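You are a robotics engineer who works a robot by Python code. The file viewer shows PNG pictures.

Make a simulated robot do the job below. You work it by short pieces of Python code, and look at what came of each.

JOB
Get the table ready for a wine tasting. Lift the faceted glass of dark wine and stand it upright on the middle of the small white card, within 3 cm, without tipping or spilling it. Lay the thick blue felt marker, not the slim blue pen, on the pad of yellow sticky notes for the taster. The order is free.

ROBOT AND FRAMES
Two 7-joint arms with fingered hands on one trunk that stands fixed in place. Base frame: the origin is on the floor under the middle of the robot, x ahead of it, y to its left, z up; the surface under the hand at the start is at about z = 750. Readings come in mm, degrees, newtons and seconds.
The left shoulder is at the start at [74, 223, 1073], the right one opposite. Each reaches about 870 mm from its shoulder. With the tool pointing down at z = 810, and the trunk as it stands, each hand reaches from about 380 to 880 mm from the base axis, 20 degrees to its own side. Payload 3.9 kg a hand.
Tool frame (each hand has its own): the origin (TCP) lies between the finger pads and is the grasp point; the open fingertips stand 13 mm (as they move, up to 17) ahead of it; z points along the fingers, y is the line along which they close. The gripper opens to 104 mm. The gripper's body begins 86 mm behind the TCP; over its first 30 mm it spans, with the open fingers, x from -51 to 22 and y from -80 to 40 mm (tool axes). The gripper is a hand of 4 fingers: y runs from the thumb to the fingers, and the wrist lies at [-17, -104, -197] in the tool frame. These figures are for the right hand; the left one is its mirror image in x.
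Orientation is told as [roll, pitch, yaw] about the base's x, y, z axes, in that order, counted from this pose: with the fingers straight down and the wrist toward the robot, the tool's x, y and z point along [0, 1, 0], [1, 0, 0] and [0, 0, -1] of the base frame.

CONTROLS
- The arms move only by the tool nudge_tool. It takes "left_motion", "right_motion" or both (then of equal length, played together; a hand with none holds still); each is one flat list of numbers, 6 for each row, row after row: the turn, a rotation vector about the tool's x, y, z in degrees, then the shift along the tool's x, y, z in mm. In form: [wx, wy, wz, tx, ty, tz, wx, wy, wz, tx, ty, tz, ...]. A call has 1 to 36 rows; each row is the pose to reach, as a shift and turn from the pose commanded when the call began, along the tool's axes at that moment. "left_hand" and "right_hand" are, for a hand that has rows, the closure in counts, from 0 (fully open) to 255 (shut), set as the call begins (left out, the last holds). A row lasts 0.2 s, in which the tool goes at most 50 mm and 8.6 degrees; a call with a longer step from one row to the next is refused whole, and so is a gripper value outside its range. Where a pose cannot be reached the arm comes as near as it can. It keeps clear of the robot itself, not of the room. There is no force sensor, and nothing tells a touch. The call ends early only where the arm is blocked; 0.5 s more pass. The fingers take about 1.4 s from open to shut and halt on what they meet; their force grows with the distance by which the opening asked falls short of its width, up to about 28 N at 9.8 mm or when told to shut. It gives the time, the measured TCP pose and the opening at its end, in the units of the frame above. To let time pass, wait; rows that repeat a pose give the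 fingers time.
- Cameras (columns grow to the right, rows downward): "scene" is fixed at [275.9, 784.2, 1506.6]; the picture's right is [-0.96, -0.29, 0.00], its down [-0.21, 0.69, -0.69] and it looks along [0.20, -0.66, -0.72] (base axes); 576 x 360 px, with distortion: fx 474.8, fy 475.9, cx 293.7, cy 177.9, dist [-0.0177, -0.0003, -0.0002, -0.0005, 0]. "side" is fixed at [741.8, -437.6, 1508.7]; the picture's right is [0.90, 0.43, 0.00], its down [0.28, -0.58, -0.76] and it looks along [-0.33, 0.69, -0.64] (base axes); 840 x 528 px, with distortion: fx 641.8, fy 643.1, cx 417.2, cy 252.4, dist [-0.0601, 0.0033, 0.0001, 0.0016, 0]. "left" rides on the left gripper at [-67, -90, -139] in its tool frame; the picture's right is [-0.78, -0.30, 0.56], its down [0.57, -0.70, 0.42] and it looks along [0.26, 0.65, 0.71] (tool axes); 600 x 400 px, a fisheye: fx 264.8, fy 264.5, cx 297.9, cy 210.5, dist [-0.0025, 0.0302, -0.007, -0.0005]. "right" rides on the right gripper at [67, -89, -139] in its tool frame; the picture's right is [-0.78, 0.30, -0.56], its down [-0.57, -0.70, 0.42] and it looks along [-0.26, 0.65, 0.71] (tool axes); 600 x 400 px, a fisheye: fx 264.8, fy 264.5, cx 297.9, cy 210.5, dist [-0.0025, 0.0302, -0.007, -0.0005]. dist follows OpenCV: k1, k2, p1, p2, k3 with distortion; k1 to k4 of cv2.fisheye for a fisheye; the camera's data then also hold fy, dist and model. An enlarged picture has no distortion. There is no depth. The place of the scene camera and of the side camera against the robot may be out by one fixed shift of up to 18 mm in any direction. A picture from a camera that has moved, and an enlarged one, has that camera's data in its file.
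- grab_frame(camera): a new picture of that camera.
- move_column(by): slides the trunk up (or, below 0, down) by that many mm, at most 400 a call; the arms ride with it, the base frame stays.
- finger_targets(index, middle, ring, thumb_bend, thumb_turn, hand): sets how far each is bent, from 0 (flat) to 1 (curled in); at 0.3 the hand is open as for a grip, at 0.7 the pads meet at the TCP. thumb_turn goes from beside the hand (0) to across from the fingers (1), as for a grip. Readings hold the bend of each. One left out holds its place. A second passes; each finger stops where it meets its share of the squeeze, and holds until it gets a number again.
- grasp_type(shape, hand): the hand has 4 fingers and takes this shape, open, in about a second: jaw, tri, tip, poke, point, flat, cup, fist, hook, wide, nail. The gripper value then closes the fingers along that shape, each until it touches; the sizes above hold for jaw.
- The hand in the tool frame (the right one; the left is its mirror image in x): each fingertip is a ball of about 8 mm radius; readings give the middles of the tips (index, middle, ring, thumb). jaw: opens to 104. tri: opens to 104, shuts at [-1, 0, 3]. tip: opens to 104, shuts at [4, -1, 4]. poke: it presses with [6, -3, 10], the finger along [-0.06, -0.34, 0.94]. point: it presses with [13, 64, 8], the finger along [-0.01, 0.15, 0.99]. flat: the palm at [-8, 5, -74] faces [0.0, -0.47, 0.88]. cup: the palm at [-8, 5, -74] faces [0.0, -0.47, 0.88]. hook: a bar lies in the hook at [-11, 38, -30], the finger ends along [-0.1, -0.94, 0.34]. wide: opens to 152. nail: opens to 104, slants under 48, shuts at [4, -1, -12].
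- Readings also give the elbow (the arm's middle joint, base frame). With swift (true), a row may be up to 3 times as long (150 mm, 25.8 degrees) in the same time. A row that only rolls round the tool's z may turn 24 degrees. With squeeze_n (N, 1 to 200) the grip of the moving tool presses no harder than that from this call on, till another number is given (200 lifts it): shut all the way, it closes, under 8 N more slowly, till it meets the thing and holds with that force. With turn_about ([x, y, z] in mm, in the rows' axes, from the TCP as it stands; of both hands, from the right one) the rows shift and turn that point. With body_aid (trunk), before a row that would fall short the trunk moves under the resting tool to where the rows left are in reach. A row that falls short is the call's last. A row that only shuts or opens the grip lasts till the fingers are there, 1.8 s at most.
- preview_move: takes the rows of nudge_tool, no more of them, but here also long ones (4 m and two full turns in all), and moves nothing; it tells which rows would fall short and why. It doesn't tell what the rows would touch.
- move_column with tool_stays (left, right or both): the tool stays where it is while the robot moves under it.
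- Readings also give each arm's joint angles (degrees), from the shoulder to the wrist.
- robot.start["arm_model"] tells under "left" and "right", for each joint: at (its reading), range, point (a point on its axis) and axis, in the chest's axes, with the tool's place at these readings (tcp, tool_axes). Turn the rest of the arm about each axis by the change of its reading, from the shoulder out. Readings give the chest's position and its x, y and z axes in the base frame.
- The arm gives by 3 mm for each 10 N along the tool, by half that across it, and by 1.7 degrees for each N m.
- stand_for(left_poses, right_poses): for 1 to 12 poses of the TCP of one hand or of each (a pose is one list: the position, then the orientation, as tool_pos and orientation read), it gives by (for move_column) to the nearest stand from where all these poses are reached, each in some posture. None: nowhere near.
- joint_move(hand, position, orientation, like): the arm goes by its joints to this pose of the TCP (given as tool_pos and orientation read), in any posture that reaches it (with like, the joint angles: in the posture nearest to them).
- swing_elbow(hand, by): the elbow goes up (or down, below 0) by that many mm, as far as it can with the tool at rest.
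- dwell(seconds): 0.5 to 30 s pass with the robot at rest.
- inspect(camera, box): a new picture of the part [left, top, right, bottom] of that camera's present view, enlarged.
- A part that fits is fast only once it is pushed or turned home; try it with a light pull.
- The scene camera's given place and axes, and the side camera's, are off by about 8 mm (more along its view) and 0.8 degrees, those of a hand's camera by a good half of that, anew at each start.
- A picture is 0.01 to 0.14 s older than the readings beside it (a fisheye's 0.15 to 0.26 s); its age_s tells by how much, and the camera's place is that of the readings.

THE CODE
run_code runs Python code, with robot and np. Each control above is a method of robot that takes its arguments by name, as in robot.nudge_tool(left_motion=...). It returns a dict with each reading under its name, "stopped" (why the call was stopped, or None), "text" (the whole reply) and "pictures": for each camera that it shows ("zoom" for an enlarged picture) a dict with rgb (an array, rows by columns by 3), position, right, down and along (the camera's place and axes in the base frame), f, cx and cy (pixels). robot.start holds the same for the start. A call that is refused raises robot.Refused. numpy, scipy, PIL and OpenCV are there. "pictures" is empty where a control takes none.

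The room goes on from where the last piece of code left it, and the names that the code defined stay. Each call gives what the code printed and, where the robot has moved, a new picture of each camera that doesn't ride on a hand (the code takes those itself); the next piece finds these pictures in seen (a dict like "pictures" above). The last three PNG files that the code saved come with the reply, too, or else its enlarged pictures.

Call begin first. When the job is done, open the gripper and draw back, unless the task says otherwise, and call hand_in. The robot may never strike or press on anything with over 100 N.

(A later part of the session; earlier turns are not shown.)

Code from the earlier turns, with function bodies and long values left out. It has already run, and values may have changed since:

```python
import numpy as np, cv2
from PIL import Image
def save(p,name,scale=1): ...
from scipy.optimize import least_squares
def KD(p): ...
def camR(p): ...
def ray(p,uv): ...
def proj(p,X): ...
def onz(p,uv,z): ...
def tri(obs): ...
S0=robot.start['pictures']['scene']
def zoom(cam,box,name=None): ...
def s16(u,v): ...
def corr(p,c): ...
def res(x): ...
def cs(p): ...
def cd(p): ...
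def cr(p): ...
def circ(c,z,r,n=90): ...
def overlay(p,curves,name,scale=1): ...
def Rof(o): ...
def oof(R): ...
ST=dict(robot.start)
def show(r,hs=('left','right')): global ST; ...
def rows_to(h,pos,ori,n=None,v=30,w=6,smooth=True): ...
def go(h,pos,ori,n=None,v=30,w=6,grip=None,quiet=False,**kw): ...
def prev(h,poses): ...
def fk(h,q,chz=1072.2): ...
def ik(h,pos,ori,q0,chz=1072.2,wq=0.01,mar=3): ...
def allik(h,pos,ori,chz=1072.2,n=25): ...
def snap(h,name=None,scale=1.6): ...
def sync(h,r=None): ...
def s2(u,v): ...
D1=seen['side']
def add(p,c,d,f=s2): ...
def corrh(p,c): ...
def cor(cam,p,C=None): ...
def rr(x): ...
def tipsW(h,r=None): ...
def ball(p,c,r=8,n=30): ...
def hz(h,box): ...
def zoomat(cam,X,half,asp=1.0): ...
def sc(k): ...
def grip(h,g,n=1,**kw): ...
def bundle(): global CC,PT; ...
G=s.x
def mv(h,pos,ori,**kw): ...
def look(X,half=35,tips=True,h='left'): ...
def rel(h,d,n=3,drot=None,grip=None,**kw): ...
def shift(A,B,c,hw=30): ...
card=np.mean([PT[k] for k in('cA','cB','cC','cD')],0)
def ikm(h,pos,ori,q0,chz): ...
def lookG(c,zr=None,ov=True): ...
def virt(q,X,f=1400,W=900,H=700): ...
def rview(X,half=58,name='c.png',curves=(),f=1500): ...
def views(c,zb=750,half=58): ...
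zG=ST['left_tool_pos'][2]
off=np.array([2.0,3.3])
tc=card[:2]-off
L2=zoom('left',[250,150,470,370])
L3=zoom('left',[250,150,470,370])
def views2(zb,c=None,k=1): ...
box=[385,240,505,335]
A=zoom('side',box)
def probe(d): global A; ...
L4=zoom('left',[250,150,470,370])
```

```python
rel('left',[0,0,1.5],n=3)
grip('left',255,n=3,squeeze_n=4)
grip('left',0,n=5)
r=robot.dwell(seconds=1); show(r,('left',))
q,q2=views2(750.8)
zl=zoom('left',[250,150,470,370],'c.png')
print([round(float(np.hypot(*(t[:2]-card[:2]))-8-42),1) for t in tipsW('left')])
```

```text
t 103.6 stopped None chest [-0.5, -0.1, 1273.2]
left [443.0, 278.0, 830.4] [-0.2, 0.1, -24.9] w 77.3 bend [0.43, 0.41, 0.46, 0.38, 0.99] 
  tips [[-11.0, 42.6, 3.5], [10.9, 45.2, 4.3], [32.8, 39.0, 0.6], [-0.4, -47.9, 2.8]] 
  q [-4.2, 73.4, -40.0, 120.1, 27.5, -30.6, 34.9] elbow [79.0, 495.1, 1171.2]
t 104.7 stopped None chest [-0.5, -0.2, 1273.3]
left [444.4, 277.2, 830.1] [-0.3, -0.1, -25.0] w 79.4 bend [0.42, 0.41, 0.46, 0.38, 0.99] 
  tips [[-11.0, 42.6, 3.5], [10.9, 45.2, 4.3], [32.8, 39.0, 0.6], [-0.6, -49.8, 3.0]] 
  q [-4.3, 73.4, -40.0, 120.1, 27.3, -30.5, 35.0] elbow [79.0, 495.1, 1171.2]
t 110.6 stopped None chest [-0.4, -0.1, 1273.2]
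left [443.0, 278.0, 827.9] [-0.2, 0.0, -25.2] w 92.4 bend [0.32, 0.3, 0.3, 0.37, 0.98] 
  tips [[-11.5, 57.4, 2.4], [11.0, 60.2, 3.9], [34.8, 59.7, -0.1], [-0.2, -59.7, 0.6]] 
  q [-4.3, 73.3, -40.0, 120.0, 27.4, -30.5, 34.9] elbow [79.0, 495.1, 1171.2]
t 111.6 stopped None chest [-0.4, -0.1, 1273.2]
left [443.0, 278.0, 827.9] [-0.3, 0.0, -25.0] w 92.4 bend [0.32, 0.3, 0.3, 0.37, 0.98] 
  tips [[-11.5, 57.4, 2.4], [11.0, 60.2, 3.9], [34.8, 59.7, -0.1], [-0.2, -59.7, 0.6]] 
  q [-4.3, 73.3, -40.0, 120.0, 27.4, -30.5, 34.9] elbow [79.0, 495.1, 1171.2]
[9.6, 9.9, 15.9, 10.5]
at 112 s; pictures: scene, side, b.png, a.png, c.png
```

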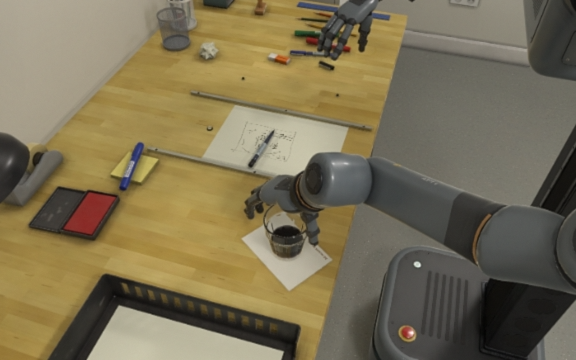

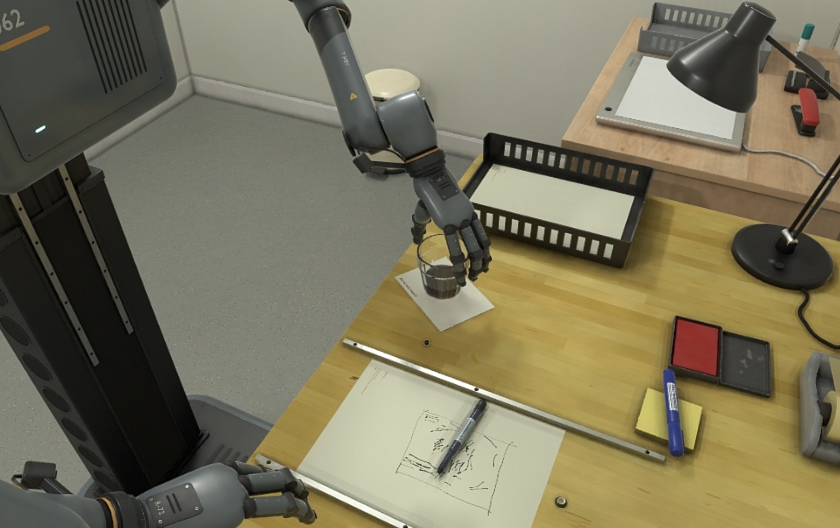

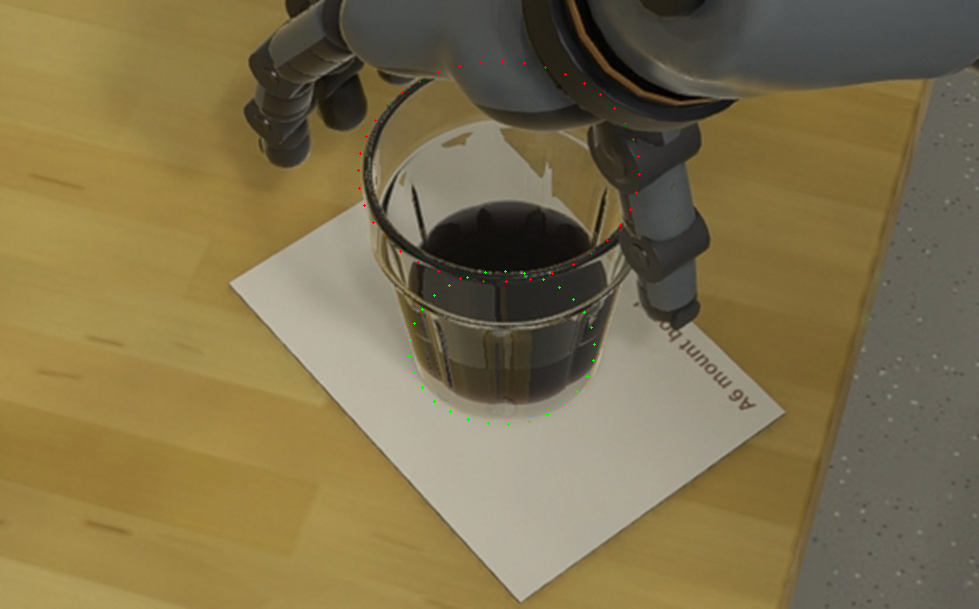

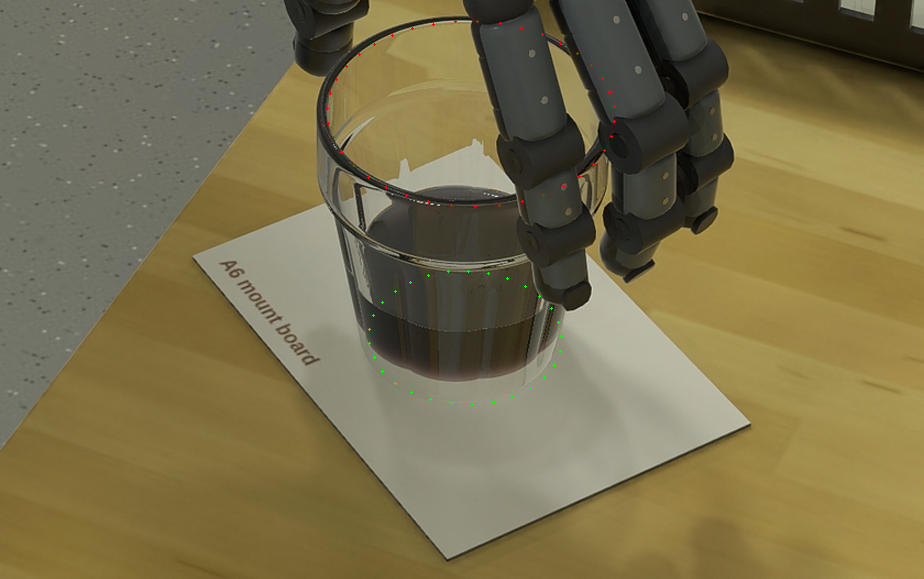

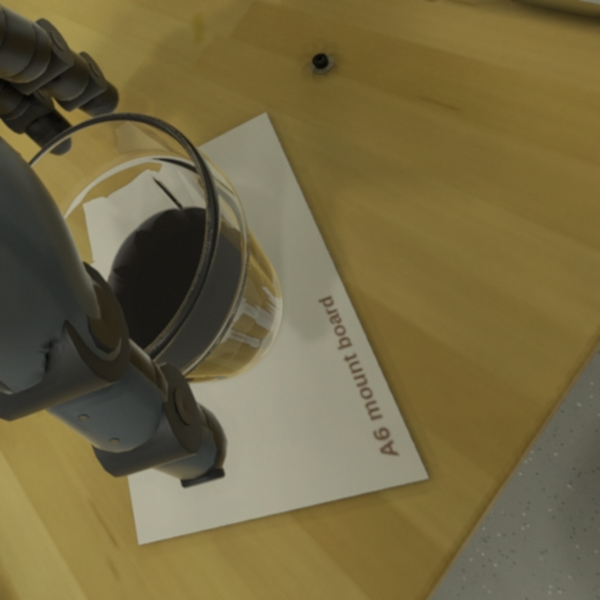

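```python
prev('left',[([443,278,900],[0,0,-25]),([470,330,960],[0,0,-25]),([500,400,1020],[0,0,-15])])
rel('left',[0,0,30],n=8)
rel('left',[0,0,55],n=8)
q,q2=views2(750.8)
```

```text
every row is in reach
left fingertips at the last pose, as now bent (base frame): [[552.0, 373.0, 1018.0], [560.0, 395.0, 1016.0], [567.0, 418.0, 1020.0], [442.0, 416.0, 1018.0]]
t 116.3 stopped None chest [-0.4, -0.1, 1273.2]
left [443.2, 279.4, 859.8] [-0.3, 0.0, -25.0] w 92.4 bend [0.32, 0.3, 0.3, 0.37, 0.98] 
  tips [[-11.5, 57.4, 2.4], [11.0, 60.2, 3.9], [34.8, 59.7, -0.1], [-0.2, -59.7, 0.6]] 
  q [-4.7, 78.0, -37.5, 124.5, 30.2, -31.6, 36.4] elbow [79.4, 502.6, 1193.5]
t 118.2 stopped None chest [1.2, 0.0, 1271.3]
left [444.2, 276.8, 913.0] [-0.3, 0.0, -25.0] w 92.4 bend [0.32, 0.3, 0.3, 0.37, 0.98] 
  tips [[-11.5, 57.4, 2.4], [11.0, 60.2, 3.9], [34.8, 59.7, -0.1], [-0.2, -59.7, 0.6]] 
  q [-4.6, 88.5, -32.8, 132.1, 36.6, -32.1, 40.3] elbow [83.7, 513.0, 1246.6]
at 119 s; pictures: scene, side, b.png, a.png
```

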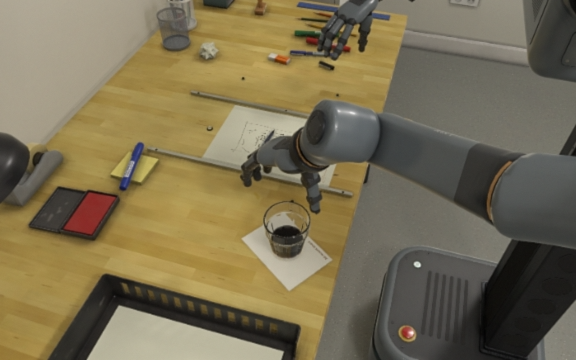

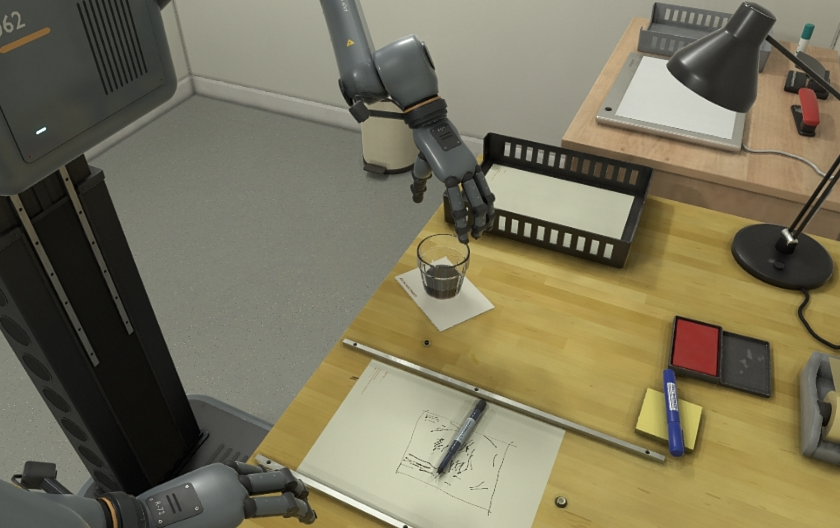

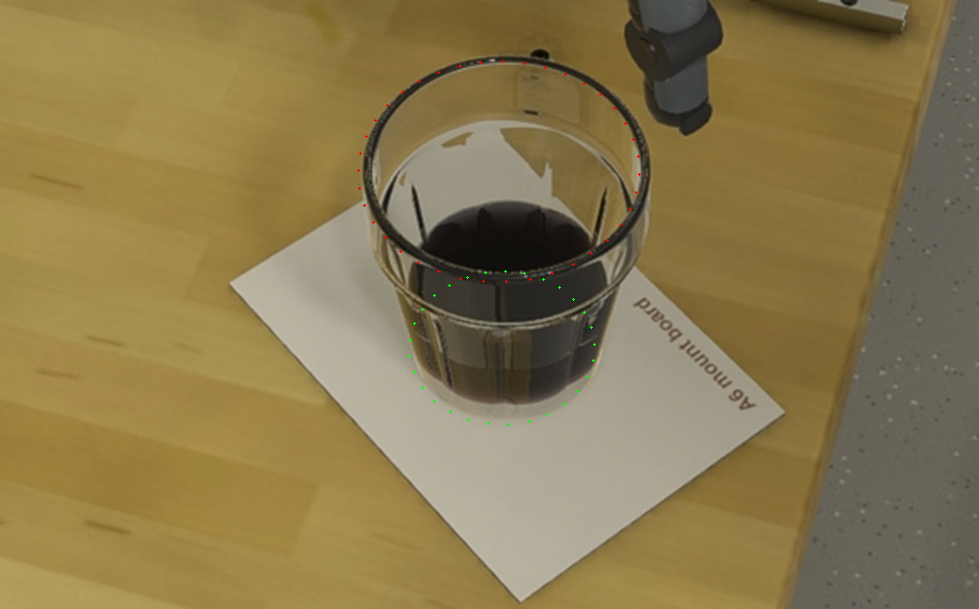

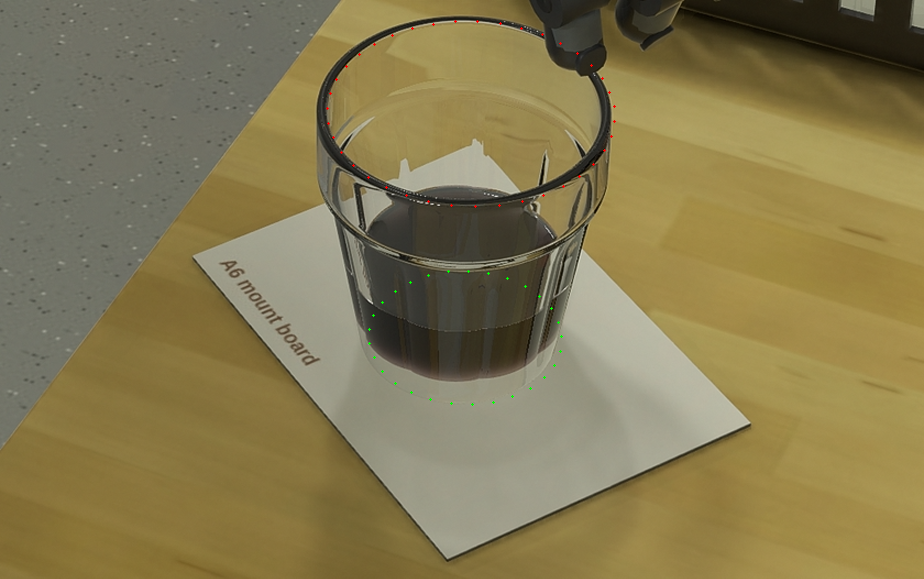

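```python
mv('left',[520,370,1020],[0,0,-15],v=25,grip=0,squeeze_n=200)
prev('right',[([500,-300,1020],[0,0,20])])
mv('right',[500,-300,1020],[0,0,20],v=25)
r=robot.dwell(seconds=3); show(r)
zs=zoom('side',[370,215,730,480],'a.png')
Sn=robot.grab_frame(camera='scene')['pictures']['scene']; Dn=robot.grab_frame(camera='side')['pictures']['side']
Image.fromarray(np.hstack([D1['rgb'],Dn['rgb']])).save('b.png')
Image.fromarray(np.hstack([S0['rgb'],Sn['rgb']])).save('c.png')
Bz=zoom('side',[615,375,745,465]); print('marker end',onz(cor('side',Bz),(400,450),768))
rimD2=[sc(1.1)(*a) for a in[(322,105),(345,55),(400,24),(460,20),(520,27),(606,105),(595,155),(545,192),(475,205),(400,193),(345,160)]]
rimS2=[sc(1.7)(*a) for a in[(367,170),(385,110),(440,69),(500,60),(570,72),(625,112),(645,175),(625,228),(570,266),(505,278),(440,265),(388,228)]]
def rr2(x):
    r=[]
    for p,pts in((q,rimS2),(q2,rimD2)):
        X=onz(p,pts,x[2]); r+=list(np.hypot(X[:,0]-x[0],X[:,1]-x[1])-x[3])
    return r
s=least_squares(rr2,[446,283,840,41]); print('rim',s.x,'card',card,'off',np.linalg.norm(s.x[:2]-card[:2]))
```

```text
!! 4.412482294582074 time: 123.0
left_tool_pos: [516.9, 369.5, 1023.1]
left_orientation: [0.3, 0.1, -15.1]
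left_width: 92.4
left_shape: jaw
left_bend: [0.32, 0.3, 0.3, 0.37, 0.98]
left_fingertips: [[-11.5, 57.4, 2.4], [11.0, 60.2, 3.9], [34.8, 59.7, -0.1], [-0.2, -59.7, 0.6]]
left_joint angles: [6.4, 104.7, -24.8, 124.1, 73.5, -32.4, 29.2]
left_elbow: [101.2, 503.9, 1334.6]
right_tool_pos: [450.8, -235.6, 877.3]
right_orientation: [-0.1, -14.7, 59.8]
right_width: 103.8
right_shape: jaw
right_bend: [0.3, 0.3, 0.3, 0.3, 0.98]
right_fingertips: [[12.8, 58.6, 3.6], [-10.8, 60.5, 3.9], [-34.9, 60.7, 0.5], [0.0, -59.5, -0.2]]
right_joint angles: [93.0, 75.9, -139.0, 101.3, -139.4, -27.3, -141.7]
right_elbow: [257.1, -447.1, 1351.5]
left joints allow a turn about the tool's z of: [190.0, -140.0]
trunk travel left (down, up): [-725.0, 215.0]
chest position: [1.3, 0.1, 1271.3]
chest axes: [[1.0, 0.0, -0.0002], [0.0, 1.0, 0.0], [0.0002, 0.0, 1.0]]
t 123.0 stopped None chest [1.3, 0.1, 1271.3]
left [516.9, 369.5, 1023.1] [0.3, 0.1, -15.1] w 92.4 bend [0.32, 0.3, 0.3, 0.37, 0.98] 
  tips [[-11.5, 57.4, 2.4], [11.0, 60.2, 3.9], [34.8, 59.7, -0.1], [-0.2, -59.7, 0.6]] 
  q [6.4, 104.7, -24.8, 124.1, 73.5, -32.4, 29.2] elbow [101.2, 503.9, 1334.6]
right hand would fall short: row 1 (row 1: joint 3, 5 at its end (1 is at the shoulder); short by 93.0 mm and 23.0 degrees; another posture of the arm reaches the last pose; with body_aid the robot looks for a place from which the rows are in reach)
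right fingertips at the last pose, as now bent (base frame): [[551.0, -268.0, 1017.0], [560.0, -289.0, 1016.0], [568.0, -312.0, 1020.0], [444.0, -320.0, 1020.0]]
!! 88.65759978704585 time: 124.6
left_tool_pos: [516.4, 369.4, 1023.4]
left_orientation: [0.4, 0.1, -15.0]
left_width: 92.4
left_shape: jaw
left_bend: [0.32, 0.3, 0.3, 0.37, 0.98]
left_fingertips: [[-11.5, 57.4, 2.4], [11.0, 60.2, 3.9], [34.8, 59.7, -0.1], [-0.2, -59.7, 0.6]]
left_joint angles: [6.4, 104.6, -24.8, 124.1, 73.4, -32.4, 29.2]
left_elbow: [101.2, 503.9, 1334.6]
right_tool_pos: [475.2, -263.3, 943.2]
right_orientation: [1.6, -8.5, 41.1]
right_width: 103.8
right_shape: jaw
right_bend: [0.3, 0.3, 0.3, 0.3, 0.98]
right_fingertips: [[12.8, 58.6, 3.6], [-10.8, 60.5, 3.9], [-34.9, 60.7, 0.5], [0.0, -59.5, -0.2]]
right_joint angles: [114.4, 84.5, -147.8, 114.0, -158.5, -7.9, -105.1]
right_elbow: [212.6, -453.0, 1404.0]
right hand out of reach, approached as far as the arm can: row 6 (row 6: joint 3, 5 at its end (1 is at the shoulder); short by 6.0 mm and 1.0 degrees)
right joints allow a turn about the tool's z of: [360.0, 0.0]
trunk travel left (down, up): [-725.0, 215.0]
chest position: [-0.8, -0.1, 1271.6]
chest axes: [[1.0, 0.0, 0.0005], [0.0, 1.0, -0.0001], [-0.0005, 0.0001, 1.0]]
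t 124.6 stopped None chest [-0.8, -0.1, 1271.6]
right [475.2, -263.3, 943.2] [1.6, -8.5, 41.1] w 103.8 bend [0.3, 0.3, 0.3, 0.3, 0.98] 
  tips [[12.8, 58.6, 3.6], [-10.8, 60.5, 3.9], [-34.9, 60.7, 0.5], [0.0, -59.5, -0.2]] 
  q [114.4, 84.5, -147.8, 114.0, -158.5, -7.9, -105.1] elbow [212.6, -453.0, 1404.0]
t 127.6 stopped None chest [0.0, 0.0, 1270.9]
left [516.9, 369.4, 1023.1] [0.4, 0.2, -15.0] w 92.4 bend [0.32, 0.3, 0.3, 0.37, 0.98] 
  tips [[-11.5, 57.4, 2.4], [11.0, 60.2, 3.9], [34.8, 59.7, -0.1], [-0.2, -59.7, 0.6]] 
  q [6.3, 104.7, -24.8, 124.1, 73.3, -32.4, 29.2] elbow [101.2, 503.9, 1334.6]
right [474.6, -263.0, 941.2] [1.5, -8.4, 41.3] w 103.8 bend [0.3, 0.3, 0.3, 0.3, 0.98] 
  tips [[12.8, 58.6, 3.6], [-10.8, 60.5, 3.9], [-34.9, 60.7, 0.5], [0.0, -59.5, -0.2]] 
  q [114.4, 84.3, -147.8, 113.9, -158.4, -8.0, -105.3] elbow [214.4, -454.2, 1402.7]
marker end [846.8 118.2 768. ]
rim [444.2 282.4 840.6  40.9] card [445.9 283.2 750.2] off 1.908120499778782
at 129 s; pictures: scene, side, a.png, b.png, c.png
```

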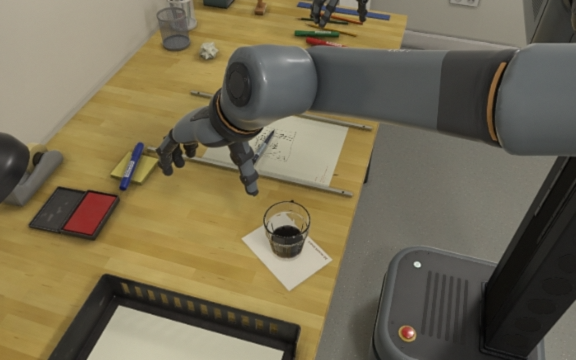

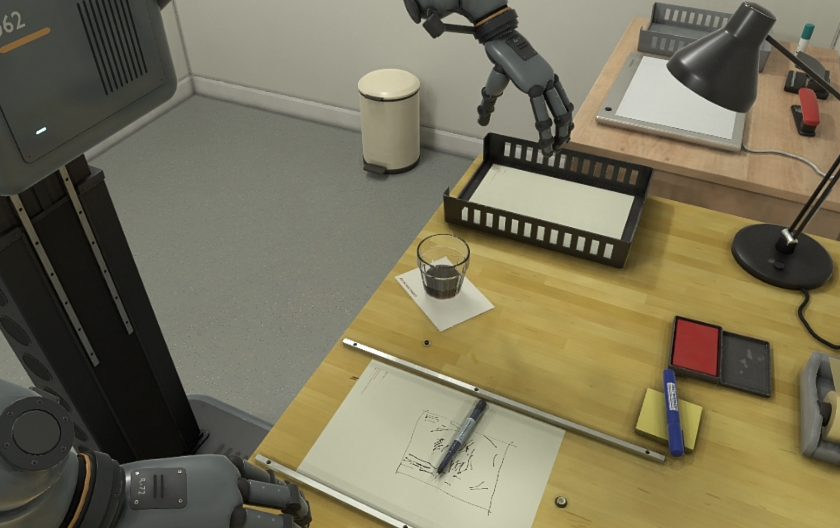

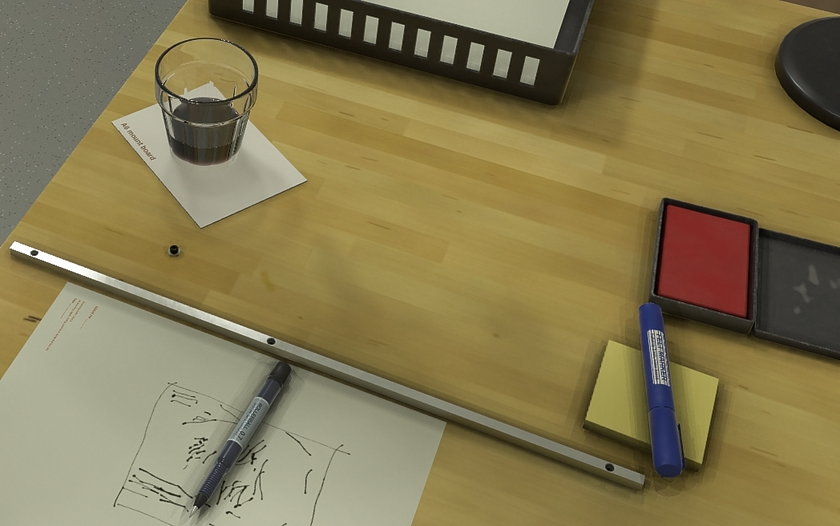

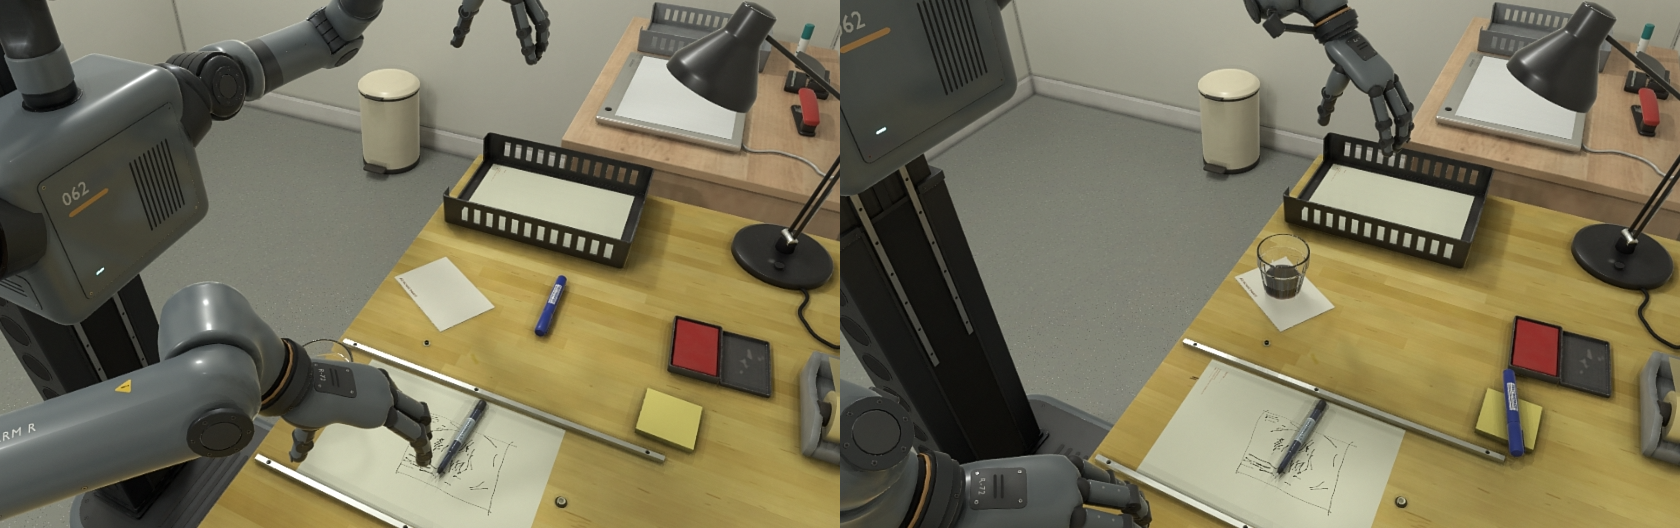

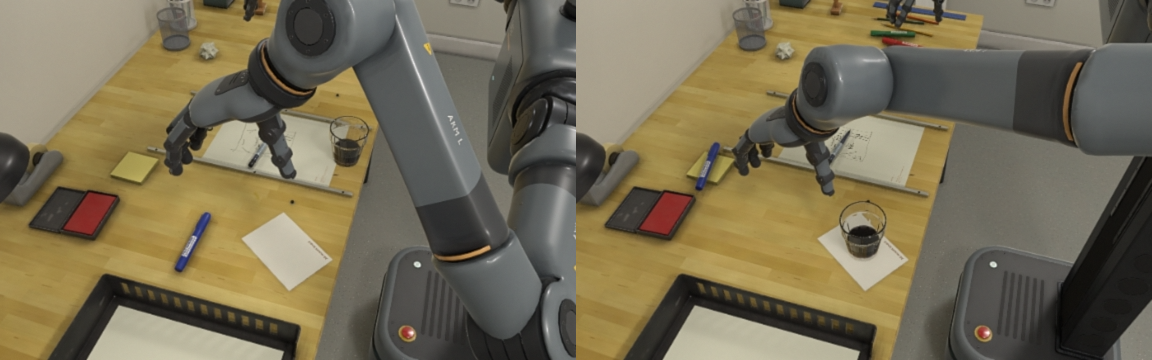

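Request:
hand_in()

```text
Handed in.
```

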